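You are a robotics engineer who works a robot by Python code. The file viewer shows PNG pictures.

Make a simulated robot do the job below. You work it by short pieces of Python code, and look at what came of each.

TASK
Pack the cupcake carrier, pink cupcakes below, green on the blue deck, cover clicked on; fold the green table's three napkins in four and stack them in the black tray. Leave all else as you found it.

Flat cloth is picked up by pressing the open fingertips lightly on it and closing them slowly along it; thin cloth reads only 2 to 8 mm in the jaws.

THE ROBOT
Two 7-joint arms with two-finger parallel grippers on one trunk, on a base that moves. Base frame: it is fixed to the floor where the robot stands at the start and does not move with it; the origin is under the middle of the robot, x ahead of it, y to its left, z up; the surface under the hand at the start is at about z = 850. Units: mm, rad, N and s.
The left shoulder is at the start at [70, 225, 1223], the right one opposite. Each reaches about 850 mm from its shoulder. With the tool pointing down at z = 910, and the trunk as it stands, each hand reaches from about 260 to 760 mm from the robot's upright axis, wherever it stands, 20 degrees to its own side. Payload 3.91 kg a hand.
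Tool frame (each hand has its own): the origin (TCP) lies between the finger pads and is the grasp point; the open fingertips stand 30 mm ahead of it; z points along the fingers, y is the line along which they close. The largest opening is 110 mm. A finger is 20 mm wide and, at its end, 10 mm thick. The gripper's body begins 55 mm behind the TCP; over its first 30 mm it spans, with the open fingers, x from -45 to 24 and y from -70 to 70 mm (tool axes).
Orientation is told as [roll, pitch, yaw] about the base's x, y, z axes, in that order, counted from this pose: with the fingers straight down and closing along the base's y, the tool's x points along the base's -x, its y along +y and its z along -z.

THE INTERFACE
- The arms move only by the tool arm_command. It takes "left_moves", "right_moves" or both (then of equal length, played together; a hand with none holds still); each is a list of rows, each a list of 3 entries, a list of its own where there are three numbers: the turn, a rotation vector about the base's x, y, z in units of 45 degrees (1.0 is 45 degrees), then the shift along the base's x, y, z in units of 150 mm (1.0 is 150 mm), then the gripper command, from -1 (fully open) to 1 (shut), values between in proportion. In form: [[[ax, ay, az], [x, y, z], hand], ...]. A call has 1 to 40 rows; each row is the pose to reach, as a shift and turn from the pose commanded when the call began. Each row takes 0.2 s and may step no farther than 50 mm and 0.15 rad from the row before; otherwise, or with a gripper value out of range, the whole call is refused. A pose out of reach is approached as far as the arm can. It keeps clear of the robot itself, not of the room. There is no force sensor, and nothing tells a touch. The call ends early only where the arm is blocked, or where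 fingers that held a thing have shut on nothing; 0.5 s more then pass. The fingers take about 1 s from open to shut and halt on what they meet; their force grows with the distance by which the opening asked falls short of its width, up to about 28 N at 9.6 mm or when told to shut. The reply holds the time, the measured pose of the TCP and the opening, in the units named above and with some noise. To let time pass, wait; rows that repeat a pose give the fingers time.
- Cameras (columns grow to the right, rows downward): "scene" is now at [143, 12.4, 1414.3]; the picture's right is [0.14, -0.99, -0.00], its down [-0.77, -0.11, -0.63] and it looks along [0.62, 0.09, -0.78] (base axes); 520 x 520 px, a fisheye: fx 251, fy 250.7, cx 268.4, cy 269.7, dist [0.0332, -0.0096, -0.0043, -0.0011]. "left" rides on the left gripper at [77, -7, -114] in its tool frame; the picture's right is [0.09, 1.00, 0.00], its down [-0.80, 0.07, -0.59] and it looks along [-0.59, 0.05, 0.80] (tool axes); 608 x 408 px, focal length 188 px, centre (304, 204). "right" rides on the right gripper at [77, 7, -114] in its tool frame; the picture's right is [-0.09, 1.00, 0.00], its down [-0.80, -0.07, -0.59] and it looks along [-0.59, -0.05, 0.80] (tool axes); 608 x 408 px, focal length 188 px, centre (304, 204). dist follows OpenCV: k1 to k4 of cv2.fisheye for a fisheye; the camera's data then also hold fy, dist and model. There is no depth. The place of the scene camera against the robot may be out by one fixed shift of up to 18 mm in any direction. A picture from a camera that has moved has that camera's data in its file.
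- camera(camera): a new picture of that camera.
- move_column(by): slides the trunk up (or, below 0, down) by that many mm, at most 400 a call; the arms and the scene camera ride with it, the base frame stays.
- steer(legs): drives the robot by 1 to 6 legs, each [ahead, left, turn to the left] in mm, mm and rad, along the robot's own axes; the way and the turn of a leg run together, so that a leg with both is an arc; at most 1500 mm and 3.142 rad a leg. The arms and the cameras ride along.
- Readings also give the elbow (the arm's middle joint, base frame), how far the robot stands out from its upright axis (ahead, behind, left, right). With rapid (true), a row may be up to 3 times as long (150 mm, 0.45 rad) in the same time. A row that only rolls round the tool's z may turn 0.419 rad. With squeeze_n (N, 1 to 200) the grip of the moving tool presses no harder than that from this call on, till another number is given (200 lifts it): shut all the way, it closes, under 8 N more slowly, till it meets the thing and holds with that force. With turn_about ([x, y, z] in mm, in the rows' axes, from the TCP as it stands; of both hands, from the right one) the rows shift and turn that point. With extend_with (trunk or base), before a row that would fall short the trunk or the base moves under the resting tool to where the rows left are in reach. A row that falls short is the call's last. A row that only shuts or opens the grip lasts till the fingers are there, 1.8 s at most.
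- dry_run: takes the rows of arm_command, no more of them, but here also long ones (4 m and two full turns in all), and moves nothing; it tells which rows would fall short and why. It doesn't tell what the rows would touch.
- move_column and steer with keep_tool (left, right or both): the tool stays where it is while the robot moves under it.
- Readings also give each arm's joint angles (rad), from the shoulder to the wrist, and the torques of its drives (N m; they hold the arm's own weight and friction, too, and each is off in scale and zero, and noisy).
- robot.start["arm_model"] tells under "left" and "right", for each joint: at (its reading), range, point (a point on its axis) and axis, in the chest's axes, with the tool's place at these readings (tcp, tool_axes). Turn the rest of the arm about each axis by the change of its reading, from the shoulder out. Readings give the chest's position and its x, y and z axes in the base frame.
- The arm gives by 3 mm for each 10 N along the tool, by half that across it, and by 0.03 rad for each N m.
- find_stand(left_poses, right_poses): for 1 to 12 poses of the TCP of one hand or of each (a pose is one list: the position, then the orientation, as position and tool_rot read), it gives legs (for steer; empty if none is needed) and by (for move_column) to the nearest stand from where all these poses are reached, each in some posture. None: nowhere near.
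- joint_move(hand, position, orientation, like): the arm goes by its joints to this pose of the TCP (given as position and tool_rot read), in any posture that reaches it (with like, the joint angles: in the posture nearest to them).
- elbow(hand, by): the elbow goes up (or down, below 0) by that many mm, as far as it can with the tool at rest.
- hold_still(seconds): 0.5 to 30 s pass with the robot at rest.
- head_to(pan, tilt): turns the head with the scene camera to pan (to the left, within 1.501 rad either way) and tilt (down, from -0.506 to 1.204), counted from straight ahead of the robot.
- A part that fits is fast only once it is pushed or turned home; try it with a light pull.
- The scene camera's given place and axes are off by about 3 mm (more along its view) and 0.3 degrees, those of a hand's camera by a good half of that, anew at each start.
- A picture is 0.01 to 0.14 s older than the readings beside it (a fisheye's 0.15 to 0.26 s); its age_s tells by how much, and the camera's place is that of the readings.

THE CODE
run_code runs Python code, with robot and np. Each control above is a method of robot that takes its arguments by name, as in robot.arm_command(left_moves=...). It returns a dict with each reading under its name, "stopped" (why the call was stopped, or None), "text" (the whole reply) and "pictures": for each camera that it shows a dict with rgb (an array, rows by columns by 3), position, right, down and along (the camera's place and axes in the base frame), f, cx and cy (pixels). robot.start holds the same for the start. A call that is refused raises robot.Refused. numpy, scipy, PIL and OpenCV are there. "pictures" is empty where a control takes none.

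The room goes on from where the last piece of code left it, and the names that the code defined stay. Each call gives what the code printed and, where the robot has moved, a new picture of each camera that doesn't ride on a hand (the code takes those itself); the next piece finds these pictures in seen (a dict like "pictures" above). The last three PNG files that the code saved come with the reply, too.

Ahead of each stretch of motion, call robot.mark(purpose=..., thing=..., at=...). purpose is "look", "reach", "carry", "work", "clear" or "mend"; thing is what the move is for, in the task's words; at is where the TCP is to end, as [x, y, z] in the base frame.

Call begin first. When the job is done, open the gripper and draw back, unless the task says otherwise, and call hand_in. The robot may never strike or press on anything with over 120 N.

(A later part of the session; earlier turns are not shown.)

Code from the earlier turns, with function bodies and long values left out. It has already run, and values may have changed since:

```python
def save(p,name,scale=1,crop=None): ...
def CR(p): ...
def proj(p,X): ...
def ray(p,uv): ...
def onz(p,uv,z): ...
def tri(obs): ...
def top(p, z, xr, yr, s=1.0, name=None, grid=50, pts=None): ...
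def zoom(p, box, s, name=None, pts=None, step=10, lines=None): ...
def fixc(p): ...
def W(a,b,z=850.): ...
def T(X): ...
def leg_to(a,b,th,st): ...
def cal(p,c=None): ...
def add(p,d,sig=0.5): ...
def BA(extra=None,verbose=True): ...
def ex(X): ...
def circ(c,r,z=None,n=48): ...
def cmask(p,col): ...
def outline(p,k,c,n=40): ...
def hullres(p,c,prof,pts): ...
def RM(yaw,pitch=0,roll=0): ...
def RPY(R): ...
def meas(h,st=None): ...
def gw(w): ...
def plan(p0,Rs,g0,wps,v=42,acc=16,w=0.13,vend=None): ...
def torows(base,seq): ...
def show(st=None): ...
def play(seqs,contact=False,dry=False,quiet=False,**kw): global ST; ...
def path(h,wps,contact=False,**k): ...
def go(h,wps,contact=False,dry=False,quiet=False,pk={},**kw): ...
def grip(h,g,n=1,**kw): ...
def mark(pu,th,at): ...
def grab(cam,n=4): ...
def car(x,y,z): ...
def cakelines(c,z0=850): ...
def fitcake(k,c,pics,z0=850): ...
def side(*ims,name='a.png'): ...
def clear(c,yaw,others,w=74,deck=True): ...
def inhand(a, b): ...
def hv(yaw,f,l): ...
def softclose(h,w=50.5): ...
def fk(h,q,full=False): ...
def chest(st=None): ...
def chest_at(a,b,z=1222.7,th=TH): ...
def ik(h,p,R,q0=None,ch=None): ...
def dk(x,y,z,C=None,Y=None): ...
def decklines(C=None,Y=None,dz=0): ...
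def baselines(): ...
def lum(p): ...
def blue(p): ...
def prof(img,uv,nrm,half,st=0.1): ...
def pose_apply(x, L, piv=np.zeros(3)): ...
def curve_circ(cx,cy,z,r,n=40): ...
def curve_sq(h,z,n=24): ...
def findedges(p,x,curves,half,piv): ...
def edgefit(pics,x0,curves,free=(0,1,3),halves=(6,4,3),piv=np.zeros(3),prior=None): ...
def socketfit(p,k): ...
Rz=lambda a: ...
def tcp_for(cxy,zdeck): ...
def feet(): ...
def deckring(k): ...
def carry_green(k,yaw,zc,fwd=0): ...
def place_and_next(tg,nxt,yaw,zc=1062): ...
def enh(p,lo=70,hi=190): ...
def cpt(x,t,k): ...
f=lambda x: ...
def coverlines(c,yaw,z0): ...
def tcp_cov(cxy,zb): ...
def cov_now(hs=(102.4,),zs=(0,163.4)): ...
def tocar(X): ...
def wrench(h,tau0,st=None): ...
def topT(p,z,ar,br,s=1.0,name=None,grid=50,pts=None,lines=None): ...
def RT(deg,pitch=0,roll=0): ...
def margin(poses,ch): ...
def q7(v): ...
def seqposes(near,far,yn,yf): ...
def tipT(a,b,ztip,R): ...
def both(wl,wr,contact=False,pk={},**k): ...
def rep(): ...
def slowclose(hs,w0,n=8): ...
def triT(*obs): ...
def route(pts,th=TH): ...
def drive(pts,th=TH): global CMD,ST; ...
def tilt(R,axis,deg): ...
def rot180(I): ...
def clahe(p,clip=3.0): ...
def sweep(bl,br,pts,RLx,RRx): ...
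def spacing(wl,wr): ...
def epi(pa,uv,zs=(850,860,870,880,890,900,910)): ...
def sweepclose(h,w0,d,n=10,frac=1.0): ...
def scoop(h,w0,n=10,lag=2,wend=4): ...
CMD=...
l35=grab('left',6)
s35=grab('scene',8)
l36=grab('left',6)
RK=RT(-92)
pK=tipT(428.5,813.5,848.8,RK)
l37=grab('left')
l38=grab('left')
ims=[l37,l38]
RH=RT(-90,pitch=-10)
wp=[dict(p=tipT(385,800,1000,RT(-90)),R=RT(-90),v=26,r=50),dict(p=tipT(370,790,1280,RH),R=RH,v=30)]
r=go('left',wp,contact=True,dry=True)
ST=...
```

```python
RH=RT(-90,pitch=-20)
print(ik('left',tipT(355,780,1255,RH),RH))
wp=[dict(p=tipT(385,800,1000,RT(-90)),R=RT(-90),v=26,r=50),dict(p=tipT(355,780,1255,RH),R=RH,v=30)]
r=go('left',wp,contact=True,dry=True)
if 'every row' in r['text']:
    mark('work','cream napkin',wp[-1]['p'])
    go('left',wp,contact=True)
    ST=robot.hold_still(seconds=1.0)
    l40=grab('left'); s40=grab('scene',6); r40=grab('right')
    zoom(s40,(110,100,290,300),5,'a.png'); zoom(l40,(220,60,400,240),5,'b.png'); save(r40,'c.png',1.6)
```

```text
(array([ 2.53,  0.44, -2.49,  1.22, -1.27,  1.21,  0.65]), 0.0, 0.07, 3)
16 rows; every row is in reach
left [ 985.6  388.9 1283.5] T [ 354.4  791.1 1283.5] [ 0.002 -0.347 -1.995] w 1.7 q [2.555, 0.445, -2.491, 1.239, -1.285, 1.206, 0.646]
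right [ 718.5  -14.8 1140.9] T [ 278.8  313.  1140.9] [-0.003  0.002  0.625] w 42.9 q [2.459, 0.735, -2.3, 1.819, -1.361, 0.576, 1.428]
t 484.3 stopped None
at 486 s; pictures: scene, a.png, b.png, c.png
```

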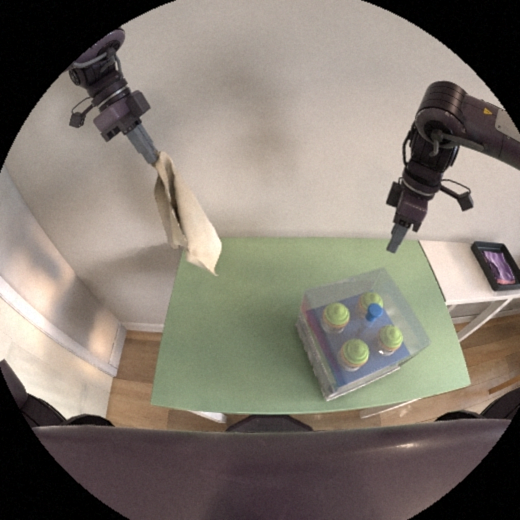

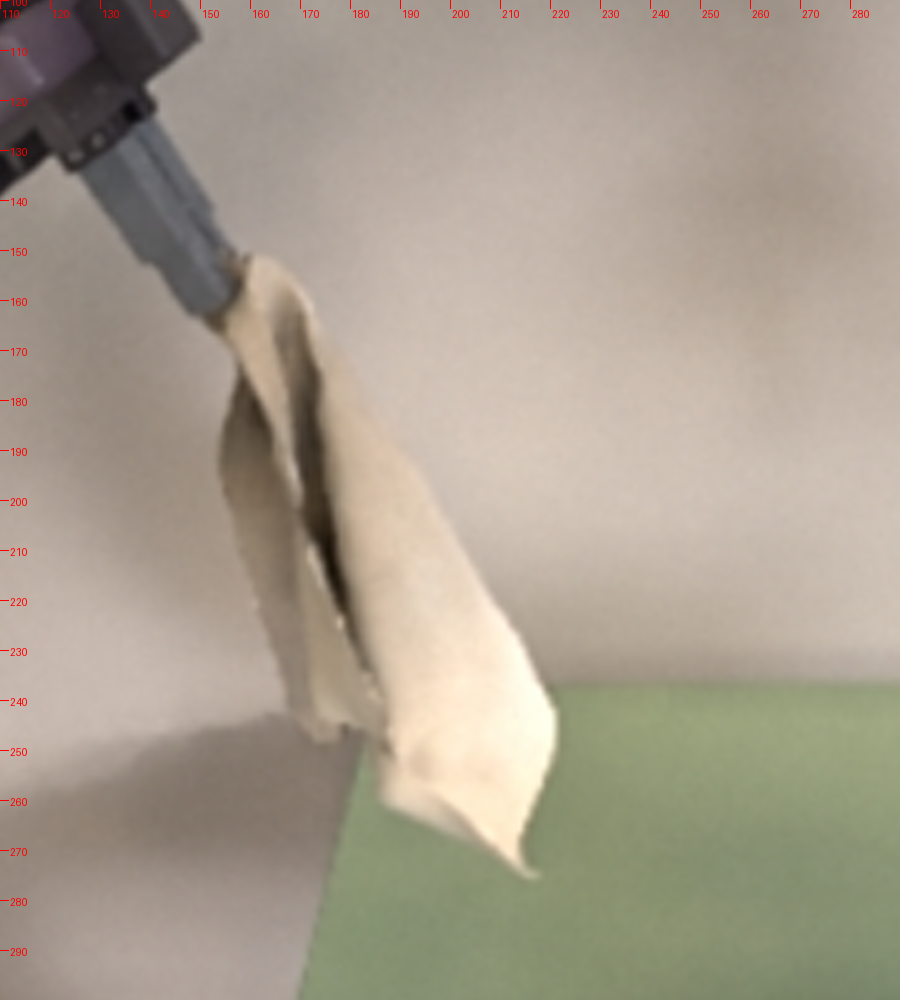

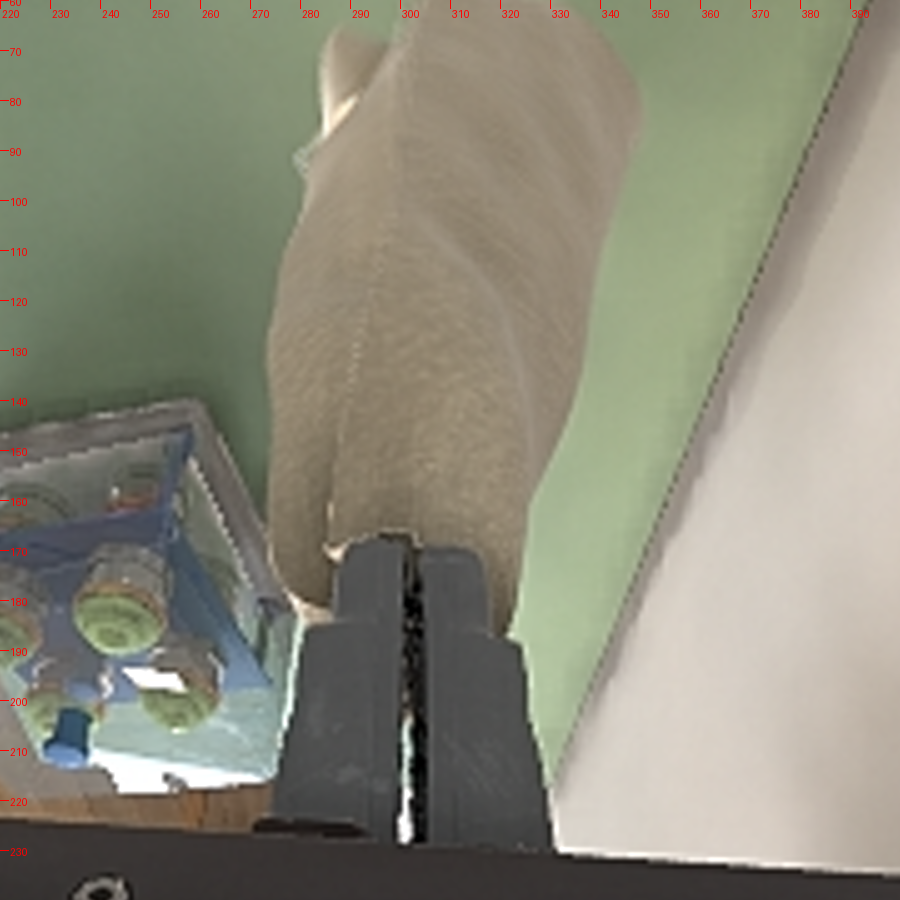

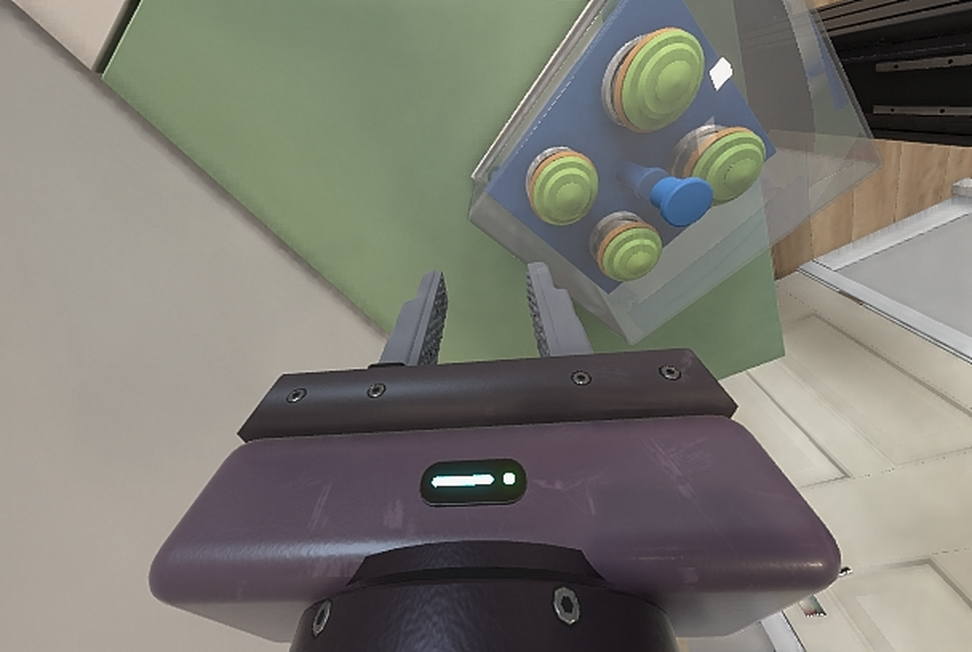

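```python
RA=RT(90,pitch=-60)
wp=[dict(p=tipT(350,470,1120,RT(80,pitch=-25)),R=RT(80,pitch=-25),r=60),dict(p=tipT(365,610,1070,RA),R=RA,g=gw(44))]
r=go('right',wp,contact=True,dry=True); print(ik('right',wp[-1]['p'],RA))
if 'every row' in r['text']:
    mark('reach','cream napkin',wp[-1]['p'])
    go('right',wp,contact=True)
    l41=grab('left',2); s41=grab('scene',3); r41=grab('right',2)
    zoom(s41,(140,140,260,300),6.5,'a.png'); zoom(l41,(240,10,380,190),5.5,'b.png'); zoom(r41,(220,40,390,240),5,'c.png')
```

```text
15 rows; every row is in reach
(array([ 1.68,  0.64, -1.87,  1.52, -0.36,  0.64,  1.28]), 0.0, 0.7, 3)
left [ 986.   389.4 1283.2] T [ 354.6  791.7 1283.2] [ 0.002 -0.347 -1.995] w 1.7 q [2.557, 0.447, -2.489, 1.241, -1.286, 1.206, 0.646]
right [ 908.8  195.  1084.4] T [ 365.   582.8 1084.4] [-0.002 -1.044  1.141] w 42.9 q [1.703, 0.651, -1.892, 1.548, -0.339, 0.628, 1.295]
t 489.5 stopped None
at 490 s; pictures: scene, a.png, b.png, c.png
```

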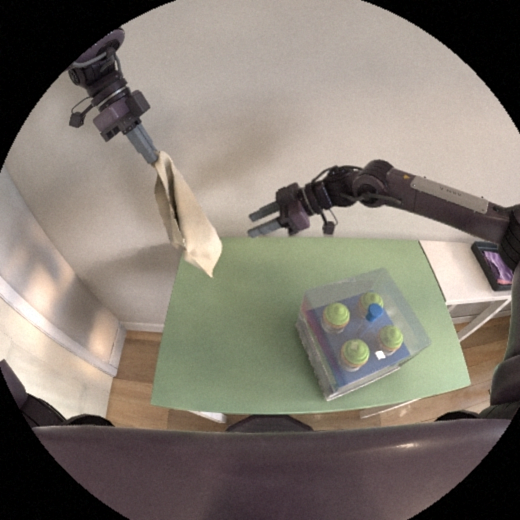

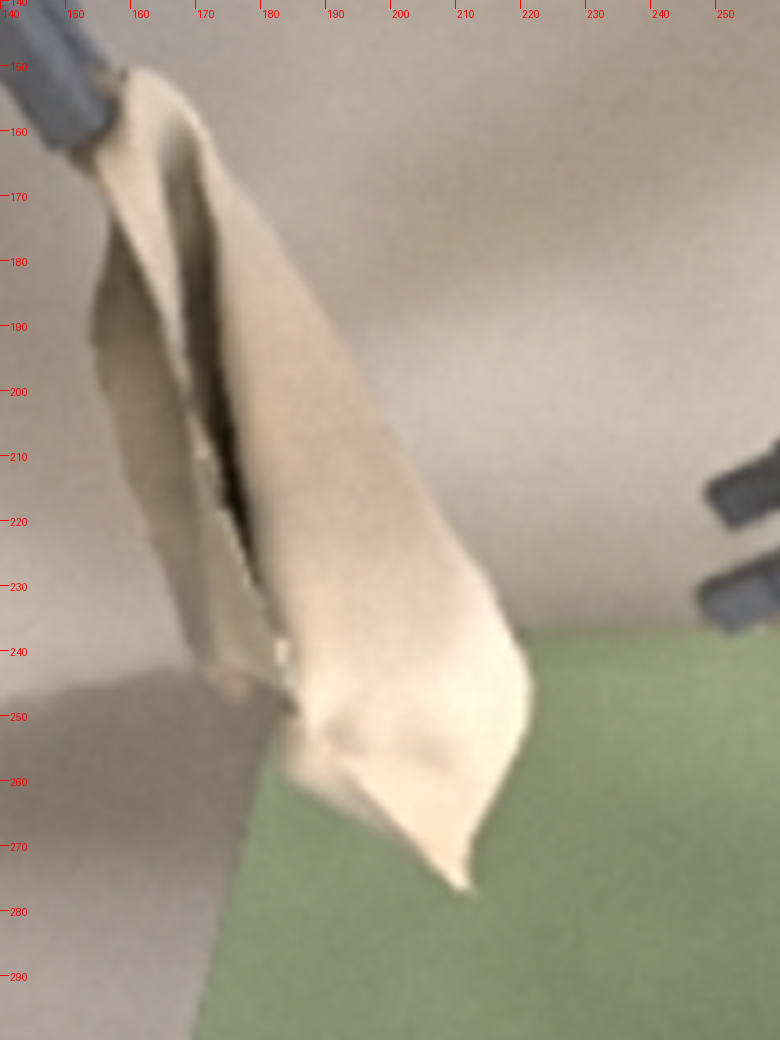

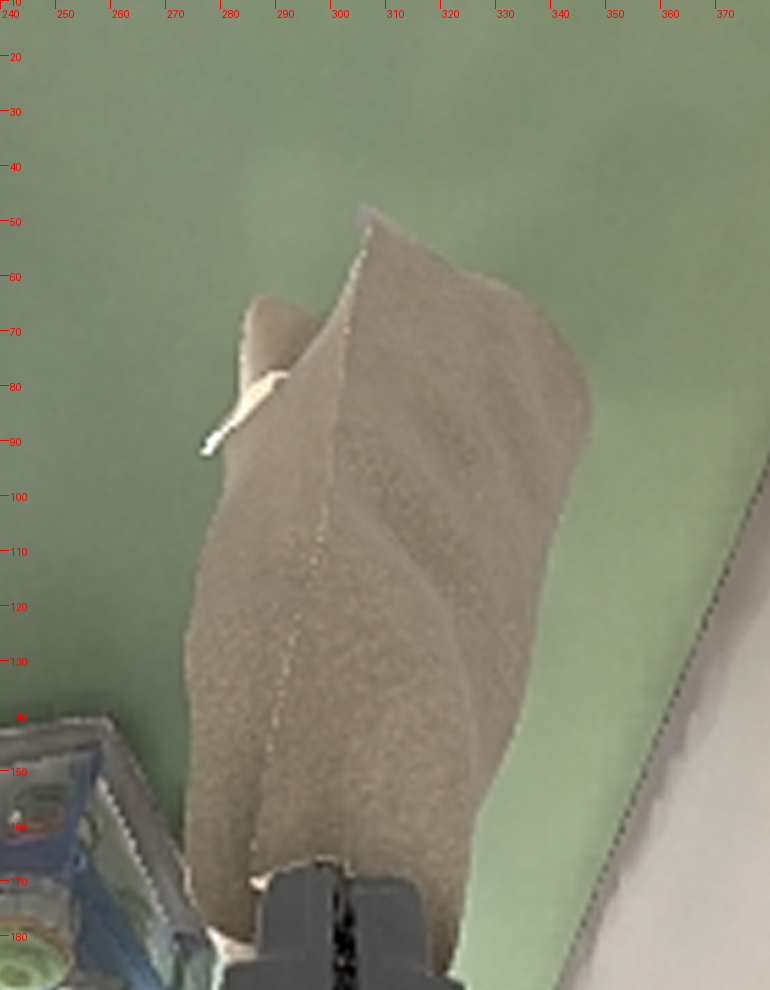

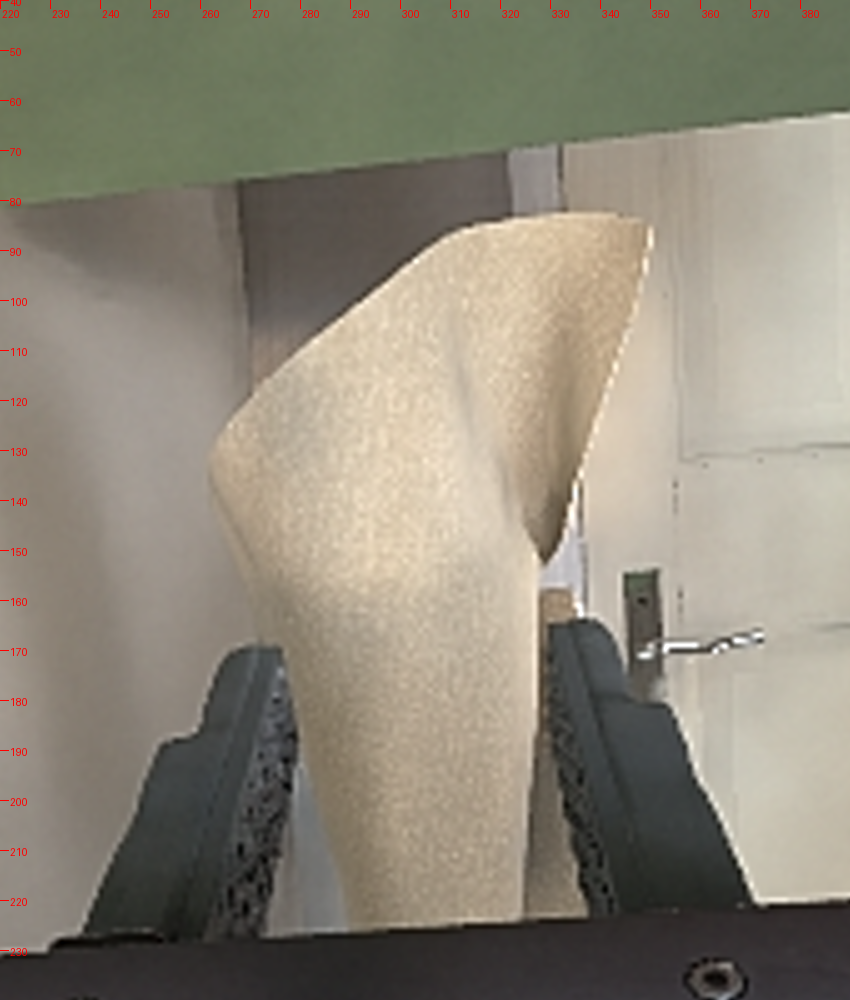

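```python
ST=robot.hold_still(seconds=3.0)
l42=grab('left',4); s42=grab('scene',6); r42=grab('right',4)
def epi2(pa,uv,ds): 
    p=cal(pa); return [p['position']+ray(p,uv)/np.linalg.norm(ray(p,uv))*d for d in ds]
P=[]
for uv in [(307,48),(277,92),(287,64)]: P+=epi(l42,uv,(880,920,960,1000,1040))
for uv in [(299,100),(290,140),(275,125)]: P+=epi(l42,uv,(1050,1100,1150,1200,1250))
zoom(cal(clahe(s42)),(140,140,240,290),7,'a.png',pts=P); zoom(clahe(l42),(255,30,365,190),6.5,'b.png'); zoom(clahe(s42),(140,140,240,290),7,'c.png')
```

```text
at 493 s; pictures: scene, a.png, b.png, c.png
```

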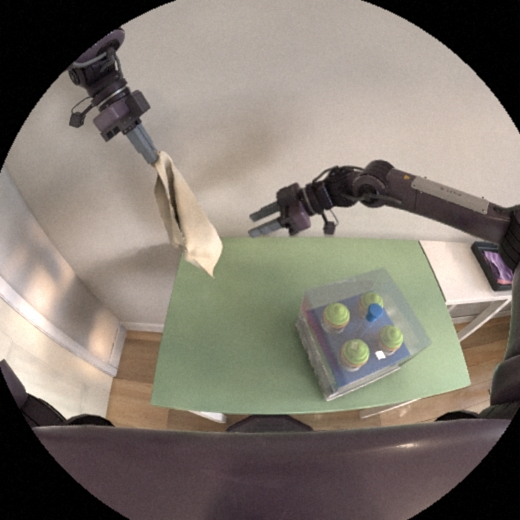

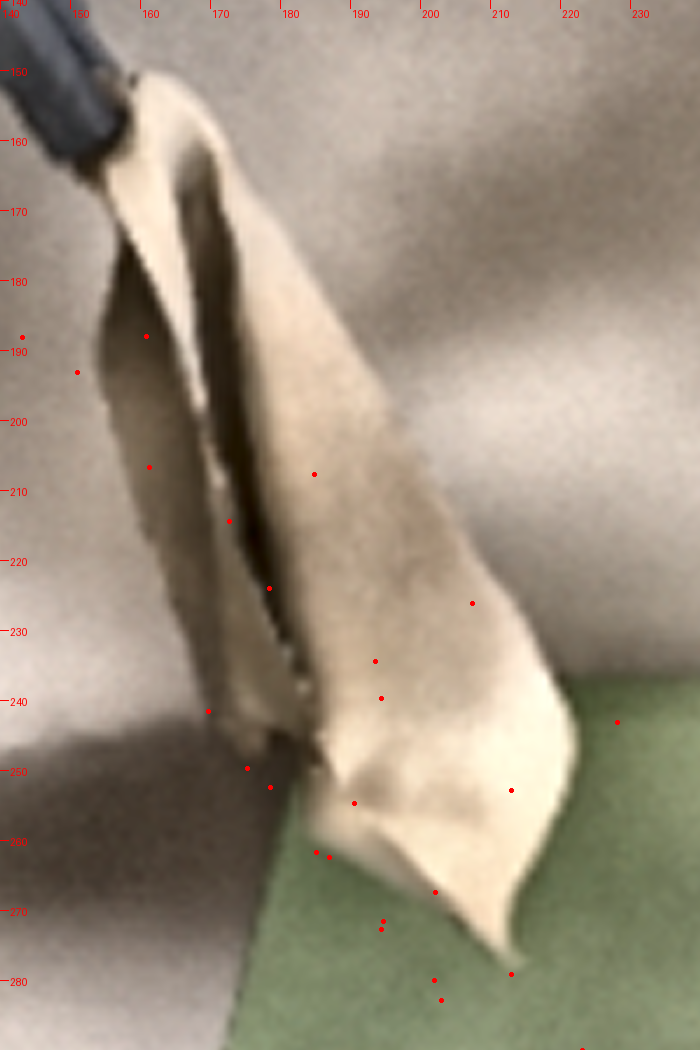

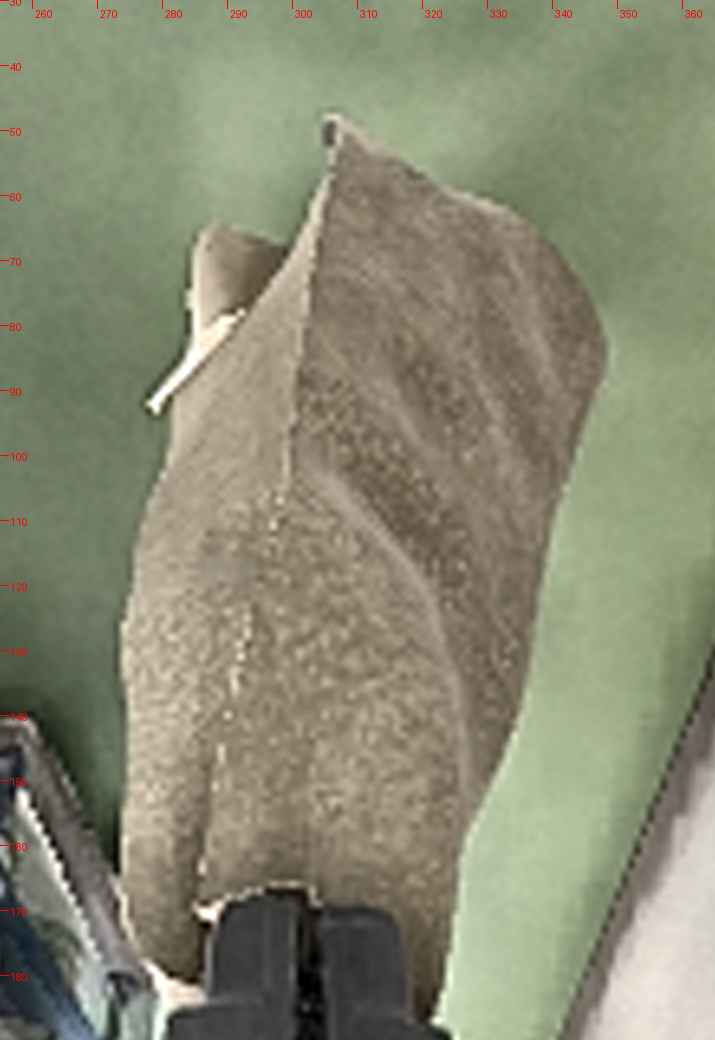

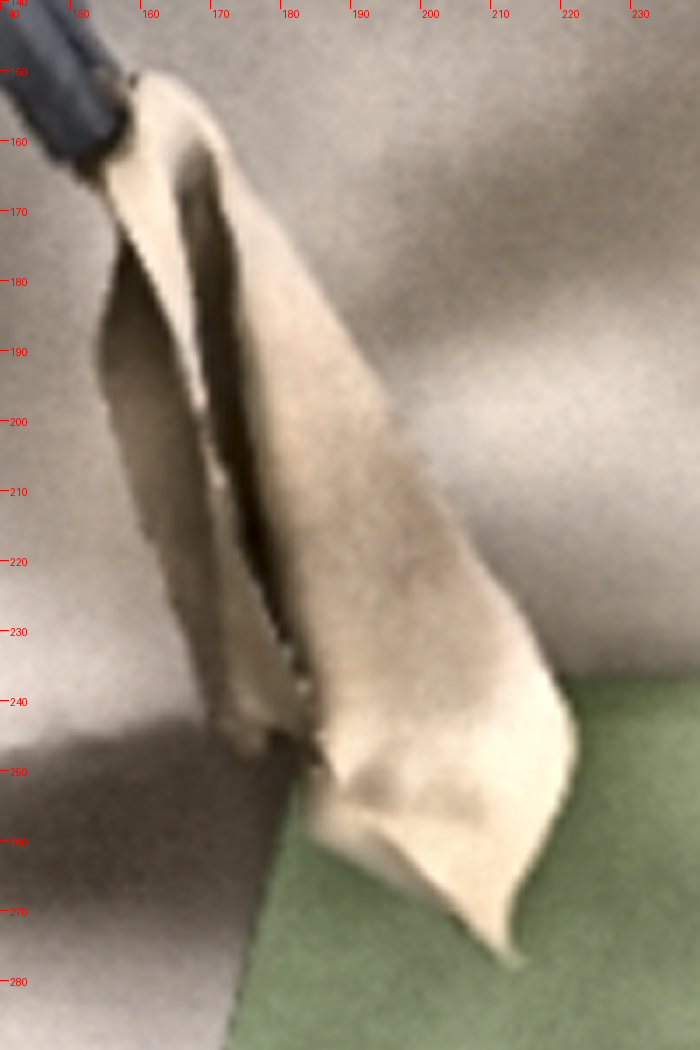

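```python
print('A',triT((l42,(306,48)),(s42,(172,245))),triT((l42,(306,51)),(s42,(176,247))))
print('B',triT((l42,(287,65)),(s42,(184,259))))
zoom(clahe(r42),(245,65,365,235),6,'a.png',pts=epi(l42,(306,48),(980,1000,1020,1040))+epi(l42,(287,65),(920,940,960,980))+epi(l42,(278,92),(900,920,940)))
print('C',triT((l42,(278,92)),(s42,(214,278)),(r42,(350,85))))
print('R',triT((s42,(222,246)),(r42,(262,133))), triT((l42,(348,84)),(r42,(262,133))))
print('notch',triT((s42,(186,250)),(r42,(329,152))))
print('hem', triT((l42,(300,100)),(s42,(154,190))),triT((l42,(274,128)),(s42,(168,200))))
print(T(cal(s42)['position']),T(cal(l42)['position']),T(cal(r42)['position']))
```

```text
A (array([ 350.,  804., 1030.]), [0.0, 0.0]) (array([ 351.,  796., 1020.]), [0.6, 0.3])
B (array([ 322.,  772., 1009.]), [0.4, 0.2])
C (array([301., 703., 958.]), [0.7, 0.7, 0.9])
R (array([403., 690., 996.]), [7.5, 15.7]) (array([431., 748., 994.]), [0.1, 0.1])
notch (array([ 328.,  761., 1031.]), [0.9, 1.3])
hem (array([ 351.,  805., 1185.]), [7.2, 3.1]) (array([ 323.,  766., 1177.]), [5.5, 3.0])
[ -56.3439  567.5897 1448.8719] [ 347.2018  904.0911 1364.5773] [ 357.5658  446.0183 1076.2324]
at 493 s; pictures: a.png
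```

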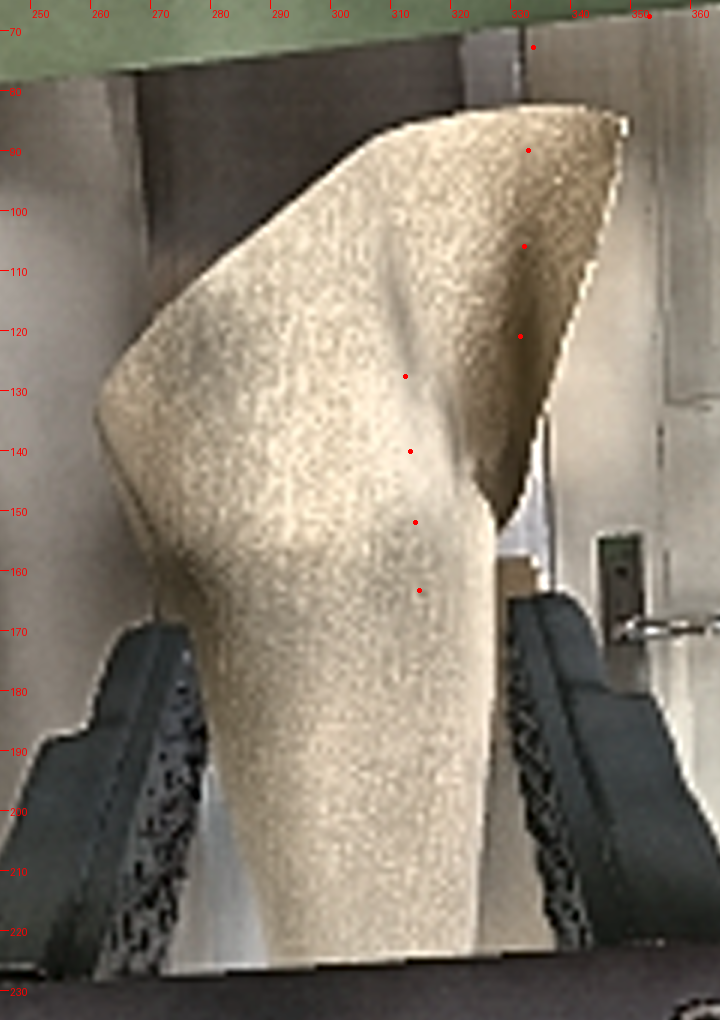

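```python
RH2=RT(-20,pitch=-20)
wp=[dict(p=tipT(355,780,1262,RH2),R=RH2)]
r=go('left',wp,contact=True,dry=True)
if 'every row' in r['text']:
    mark('work','cream napkin',wp[-1]['p'])
    go('left',wp,contact=True,pk=dict(w=0.1))
    ST=robot.hold_still(seconds=3.0)
    l43=grab('left',4); s43=grab('scene',6); r43=grab('right',4)
    zoom(clahe(s43,2),(140,140,240,290),7,'a.png'); zoom(clahe(l43,2),(245,30,375,190),6,'b.png'); zoom(clahe(r43,2),(235,65,365,235),6,'c.png')
```

```text
13 rows; every row is in reach
left [ 974.5  387.1 1289.7] T [ 345.1  784.9 1289.7] [-0.003 -0.346 -0.778] w 1.7 q [2.585, 0.672, -2.14, 1.576, -1.365, 0.602, 2.072]
right [ 908.9  194.7 1084.5] T [ 365.2  582.6 1084.5] [ 0.    -1.042  1.141] w 42.9 q [1.703, 0.651, -1.892, 1.546, -0.339, 0.63, 1.295]
t 496.2 stopped None
at 499 s; pictures: scene, a.png, b.png, c.png
```

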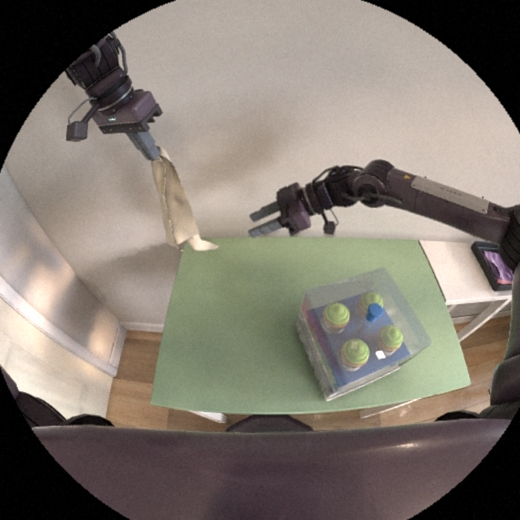

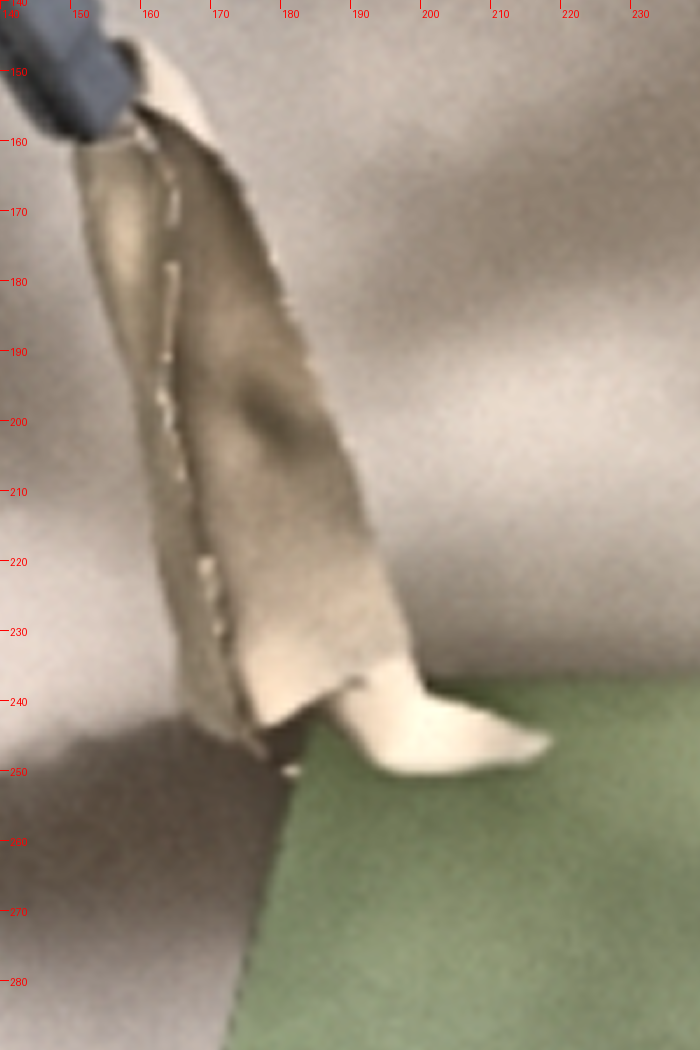

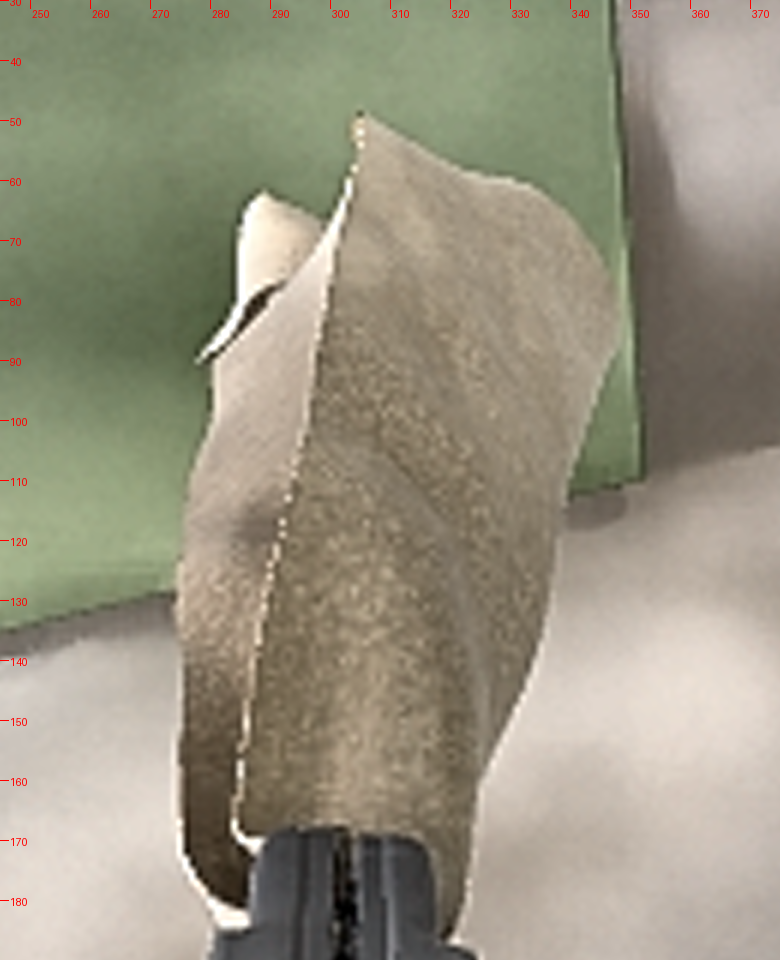

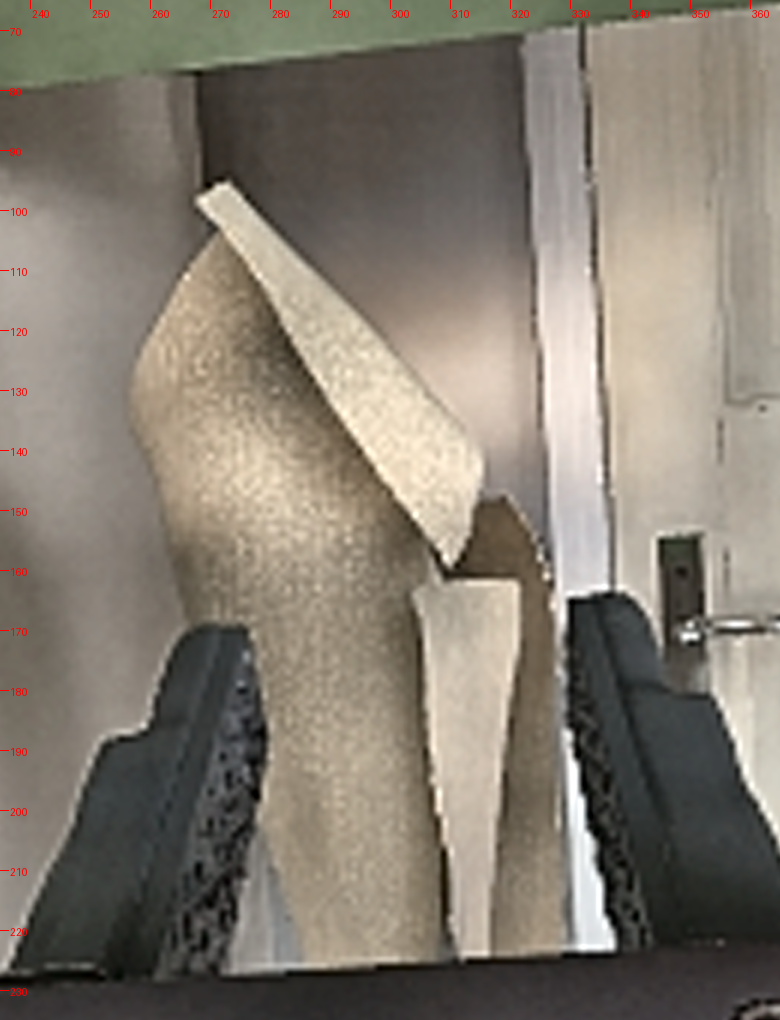

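```python
print('panel fold end',triT((r43,(321,161.5)),(s43,(177.5,243.5))))
print('B?',triT((r43,(304,163)),(s43,(198,233))),triT((r43,(304,163)),(s43,(192,237))))
print('C',triT((r43,(269,96)),(s43,(218,246)),(l43,(277,90))))
print('Cflap pt',triT((r43,(315,142)),(l43,(289,62))),triT((r43,(315,142)),(s43,(194,249)),(l43,(289,62))))
print('notch',triT((r43,(310,159)),(s43,(190,238))))
print('A',triT((r43,(318,147.5)),(s43,(178,248)),(l43,(305,49))))
def epib(p,uv,bs):
    p=cal(p); d=ray(p,uv); o=T(p['position']); dd=T(p['position']+d)-o
    return [p['position']+d*(b-o[1])/dd[1] for b in bs]
P=[]
for uv in[(304,163),(307,190),(310,220),(321,161.5),(310,159)]: P+=epib(r43,uv,(700,720,740,760,780))
zoom(cal(clahe(s43,2)),(160,190,225,260),14,'a.png',pts=P,step=5); zoom(cal(clahe(s43,2)),(160,190,225,260),14,'b.png',step=5)
zoom(clahe(r43,2),(285,130,335,190),16,'c.png',step=5)
```

```text
panel fold end (array([ 341.,  783., 1042.]), [0.6, 0.4])
B? (array([ 369.,  736., 1047.]), [0.7, 0.4]) (array([ 367.,  753., 1042.]), [2.0, 1.3])
C (array([405., 702., 962.]), [1.6, 1.2, 1.1])
Cflap pt (array([ 349.,  750., 1014.]), [0.2, 0.3]) (array([ 349.,  750., 1014.]), [0.1, 0.1, 0.4])
notch (array([ 360.,  756., 1040.]), [0.9, 0.6])
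A (array([ 341.,  784., 1020.]), [2.3, 2.5, 4.2])
at 499 s; pictures: a.png, b.png, c.png
```

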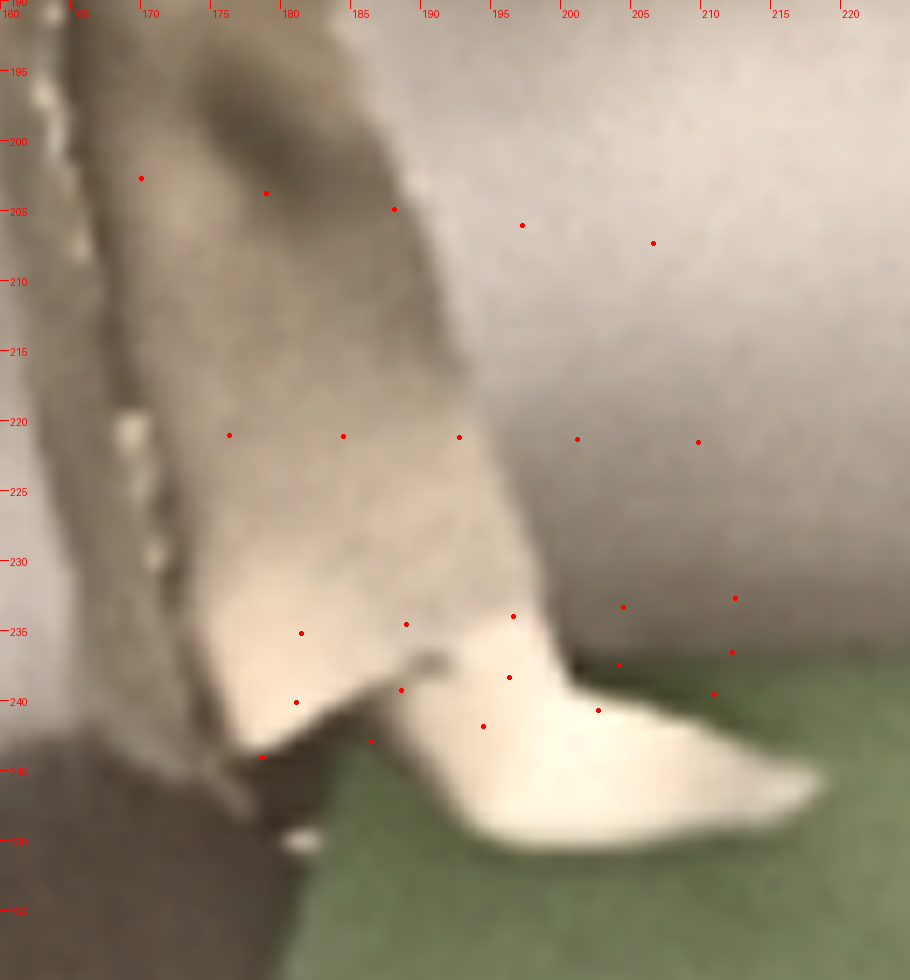

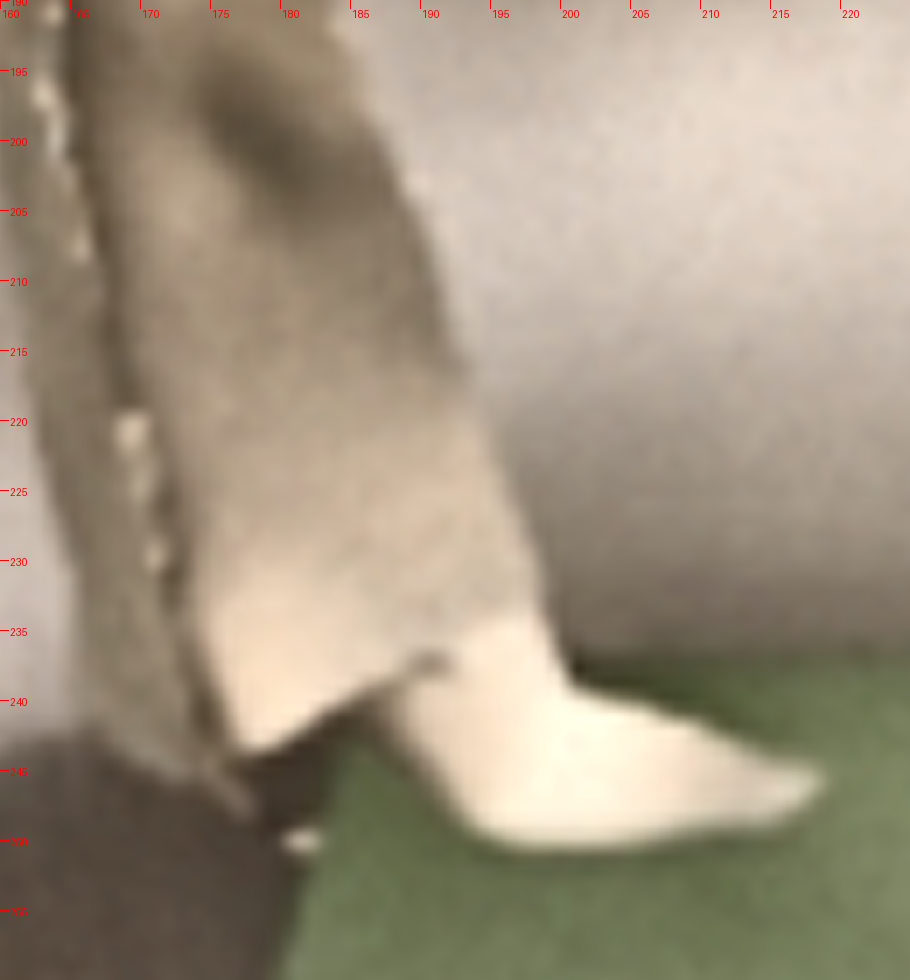

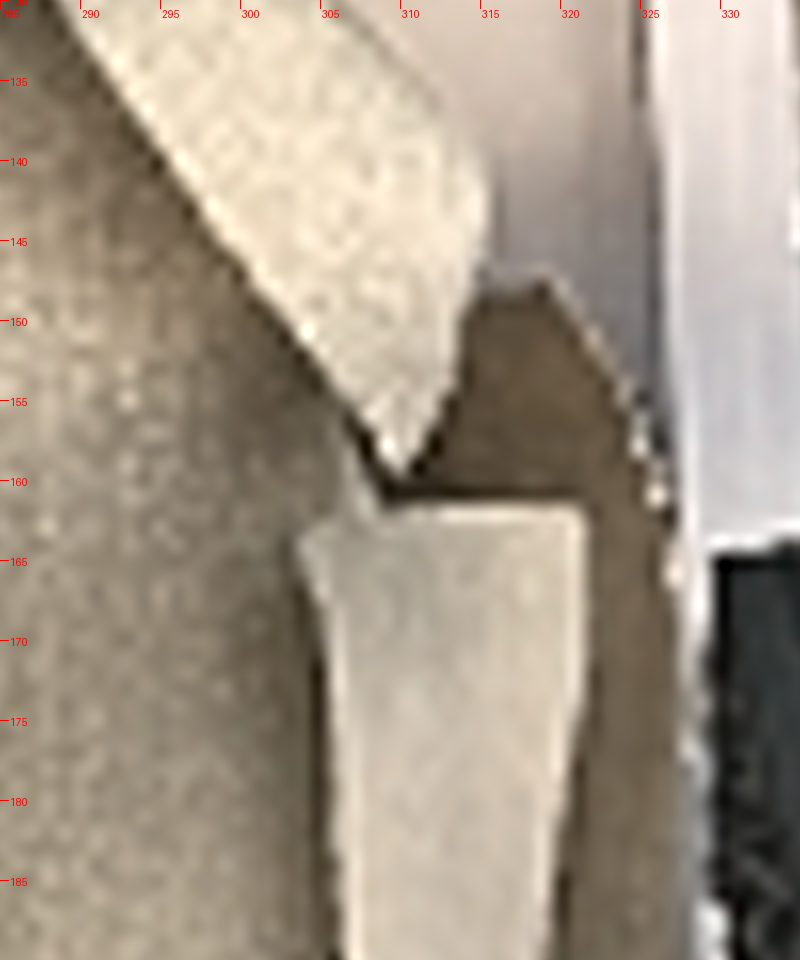

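```python
RB=RT(115,pitch=-80); dB=np.array([np.cos(np.radians(115)),np.sin(np.radians(115))])
qB=np.array([368,738.])
pre=tipT(*(qB-40*dB),1068,RB)
wp=[dict(p=pre,R=RB,g=gw(24),v=24)]
r=go('right',wp+[dict(p=tipT(*(qB+16*dB),1058,RB))],contact=True,dry=True); print(ik('right',pre,RB))
print('wrist',T(pre-RB[:,2]*250),'cam',T(pre+RB@np.array([102,7,-114])))
if 'every row' in r['text']:
    mark('reach','cream napkin',tipT(*(qB+16*dB),1058,RB))
    go('right',wp,contact=True)
    s44=grab('scene',6); r44=grab('right',4)
    zoom(clahe(s44,2),(160,190,240,265),12,'a.png',step=5); zoom(clahe(r44,2),(245,105,365,235),8,'b.png')
```

```text
13 rows; every row is in reach
(array([ 1.41,  0.04, -1.82,  0.56, -0.12,  1.43,  1.2 ]), 0.0, 0.44, 2)
wrist [ 501.4401  451.8368 1116.6215] cam [445.9785 554.2111 992.5549]
left [ 974.5  388.3 1289.8] T [ 344.6  786.  1289.8] [-0.005 -0.346 -0.78 ] w 1.7 q [2.588, 0.674, -2.14, 1.58, -1.367, 0.602, 2.072]
right [ 976.5  264.5 1072.7] T [ 397.8  674.1 1072.7] [-0.003 -1.398  1.578] w 25.7 q [1.421, 0.079, -1.805, 0.641, -0.147, 1.393, 1.175]
t 502.3 stopped None
at 502 s; pictures: scene, a.png, b.png
```

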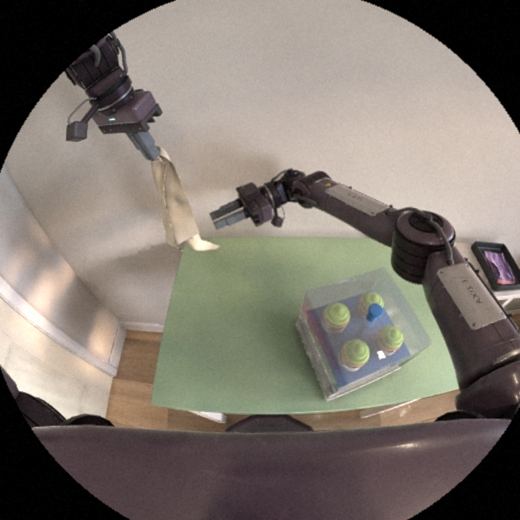

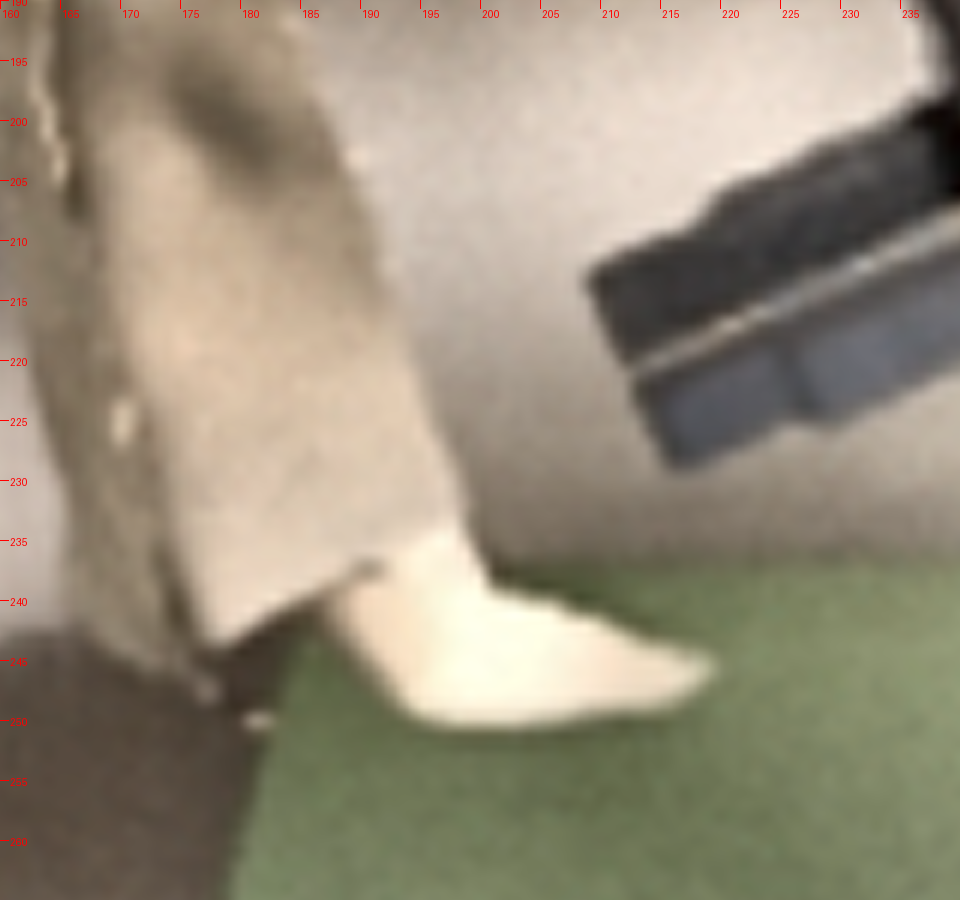

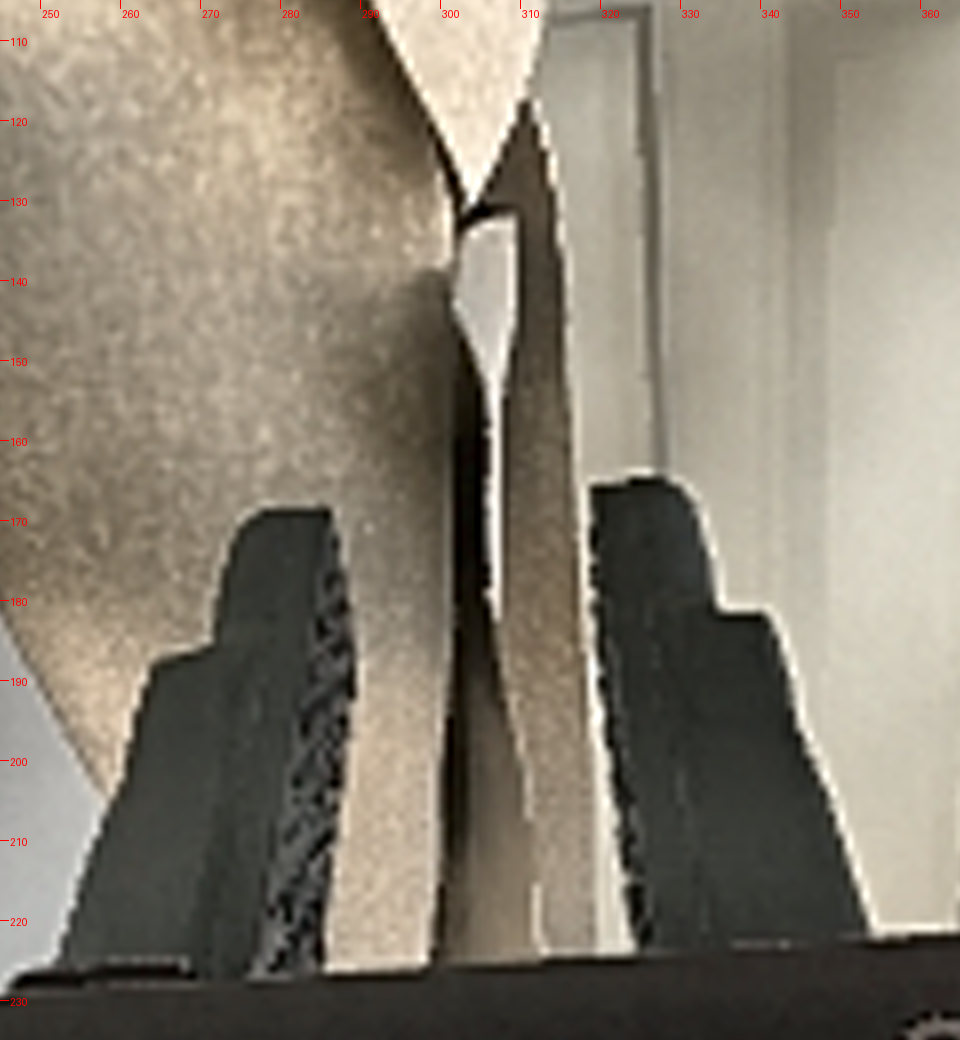

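```python
print(triT((r44,(301.5,142)),(r43,(304,163.3)),(s44,(198,233.5))), triT((r44,(301.5,142)),(r43,(304,163.3))))
print('fold',triT((r44,(309.7,131.5)),(r43,(321.3,161.5))))
print('hem',triT((r44,(305.5,160)),(r43,(306,178))),triT((r44,(305.5,160)),(s44,(195,225))))
nB=np.array([dB[1],-dB[0]])
qG=np.array([368,738.])+15*dB-3*nB
pG=tipT(*qG,1059,RB)
tp=[pG+RB[:,2]*30+RB[:,1]*y+RB[:,0]*x for y in(-20,-10,10,20) for x in(-10,10)]
zoom(cal(clahe(r44,2)),(270,115,340,200),12,'a.png',pts=tp,step=5)
```

```text
(array([ 369.,  737., 1047.]), [0.3, 0.3, 0.1]) (array([ 368.,  739., 1046.]), [0.1, 0.1])
fold (array([ 340.,  778., 1042.]), [0.3, 0.2])
hem (array([ 366.,  740., 1067.]), [1.8, 1.2]) (array([ 368.,  739., 1069.]), [4.3, 1.9])
at 502 s; pictures: a.png
```

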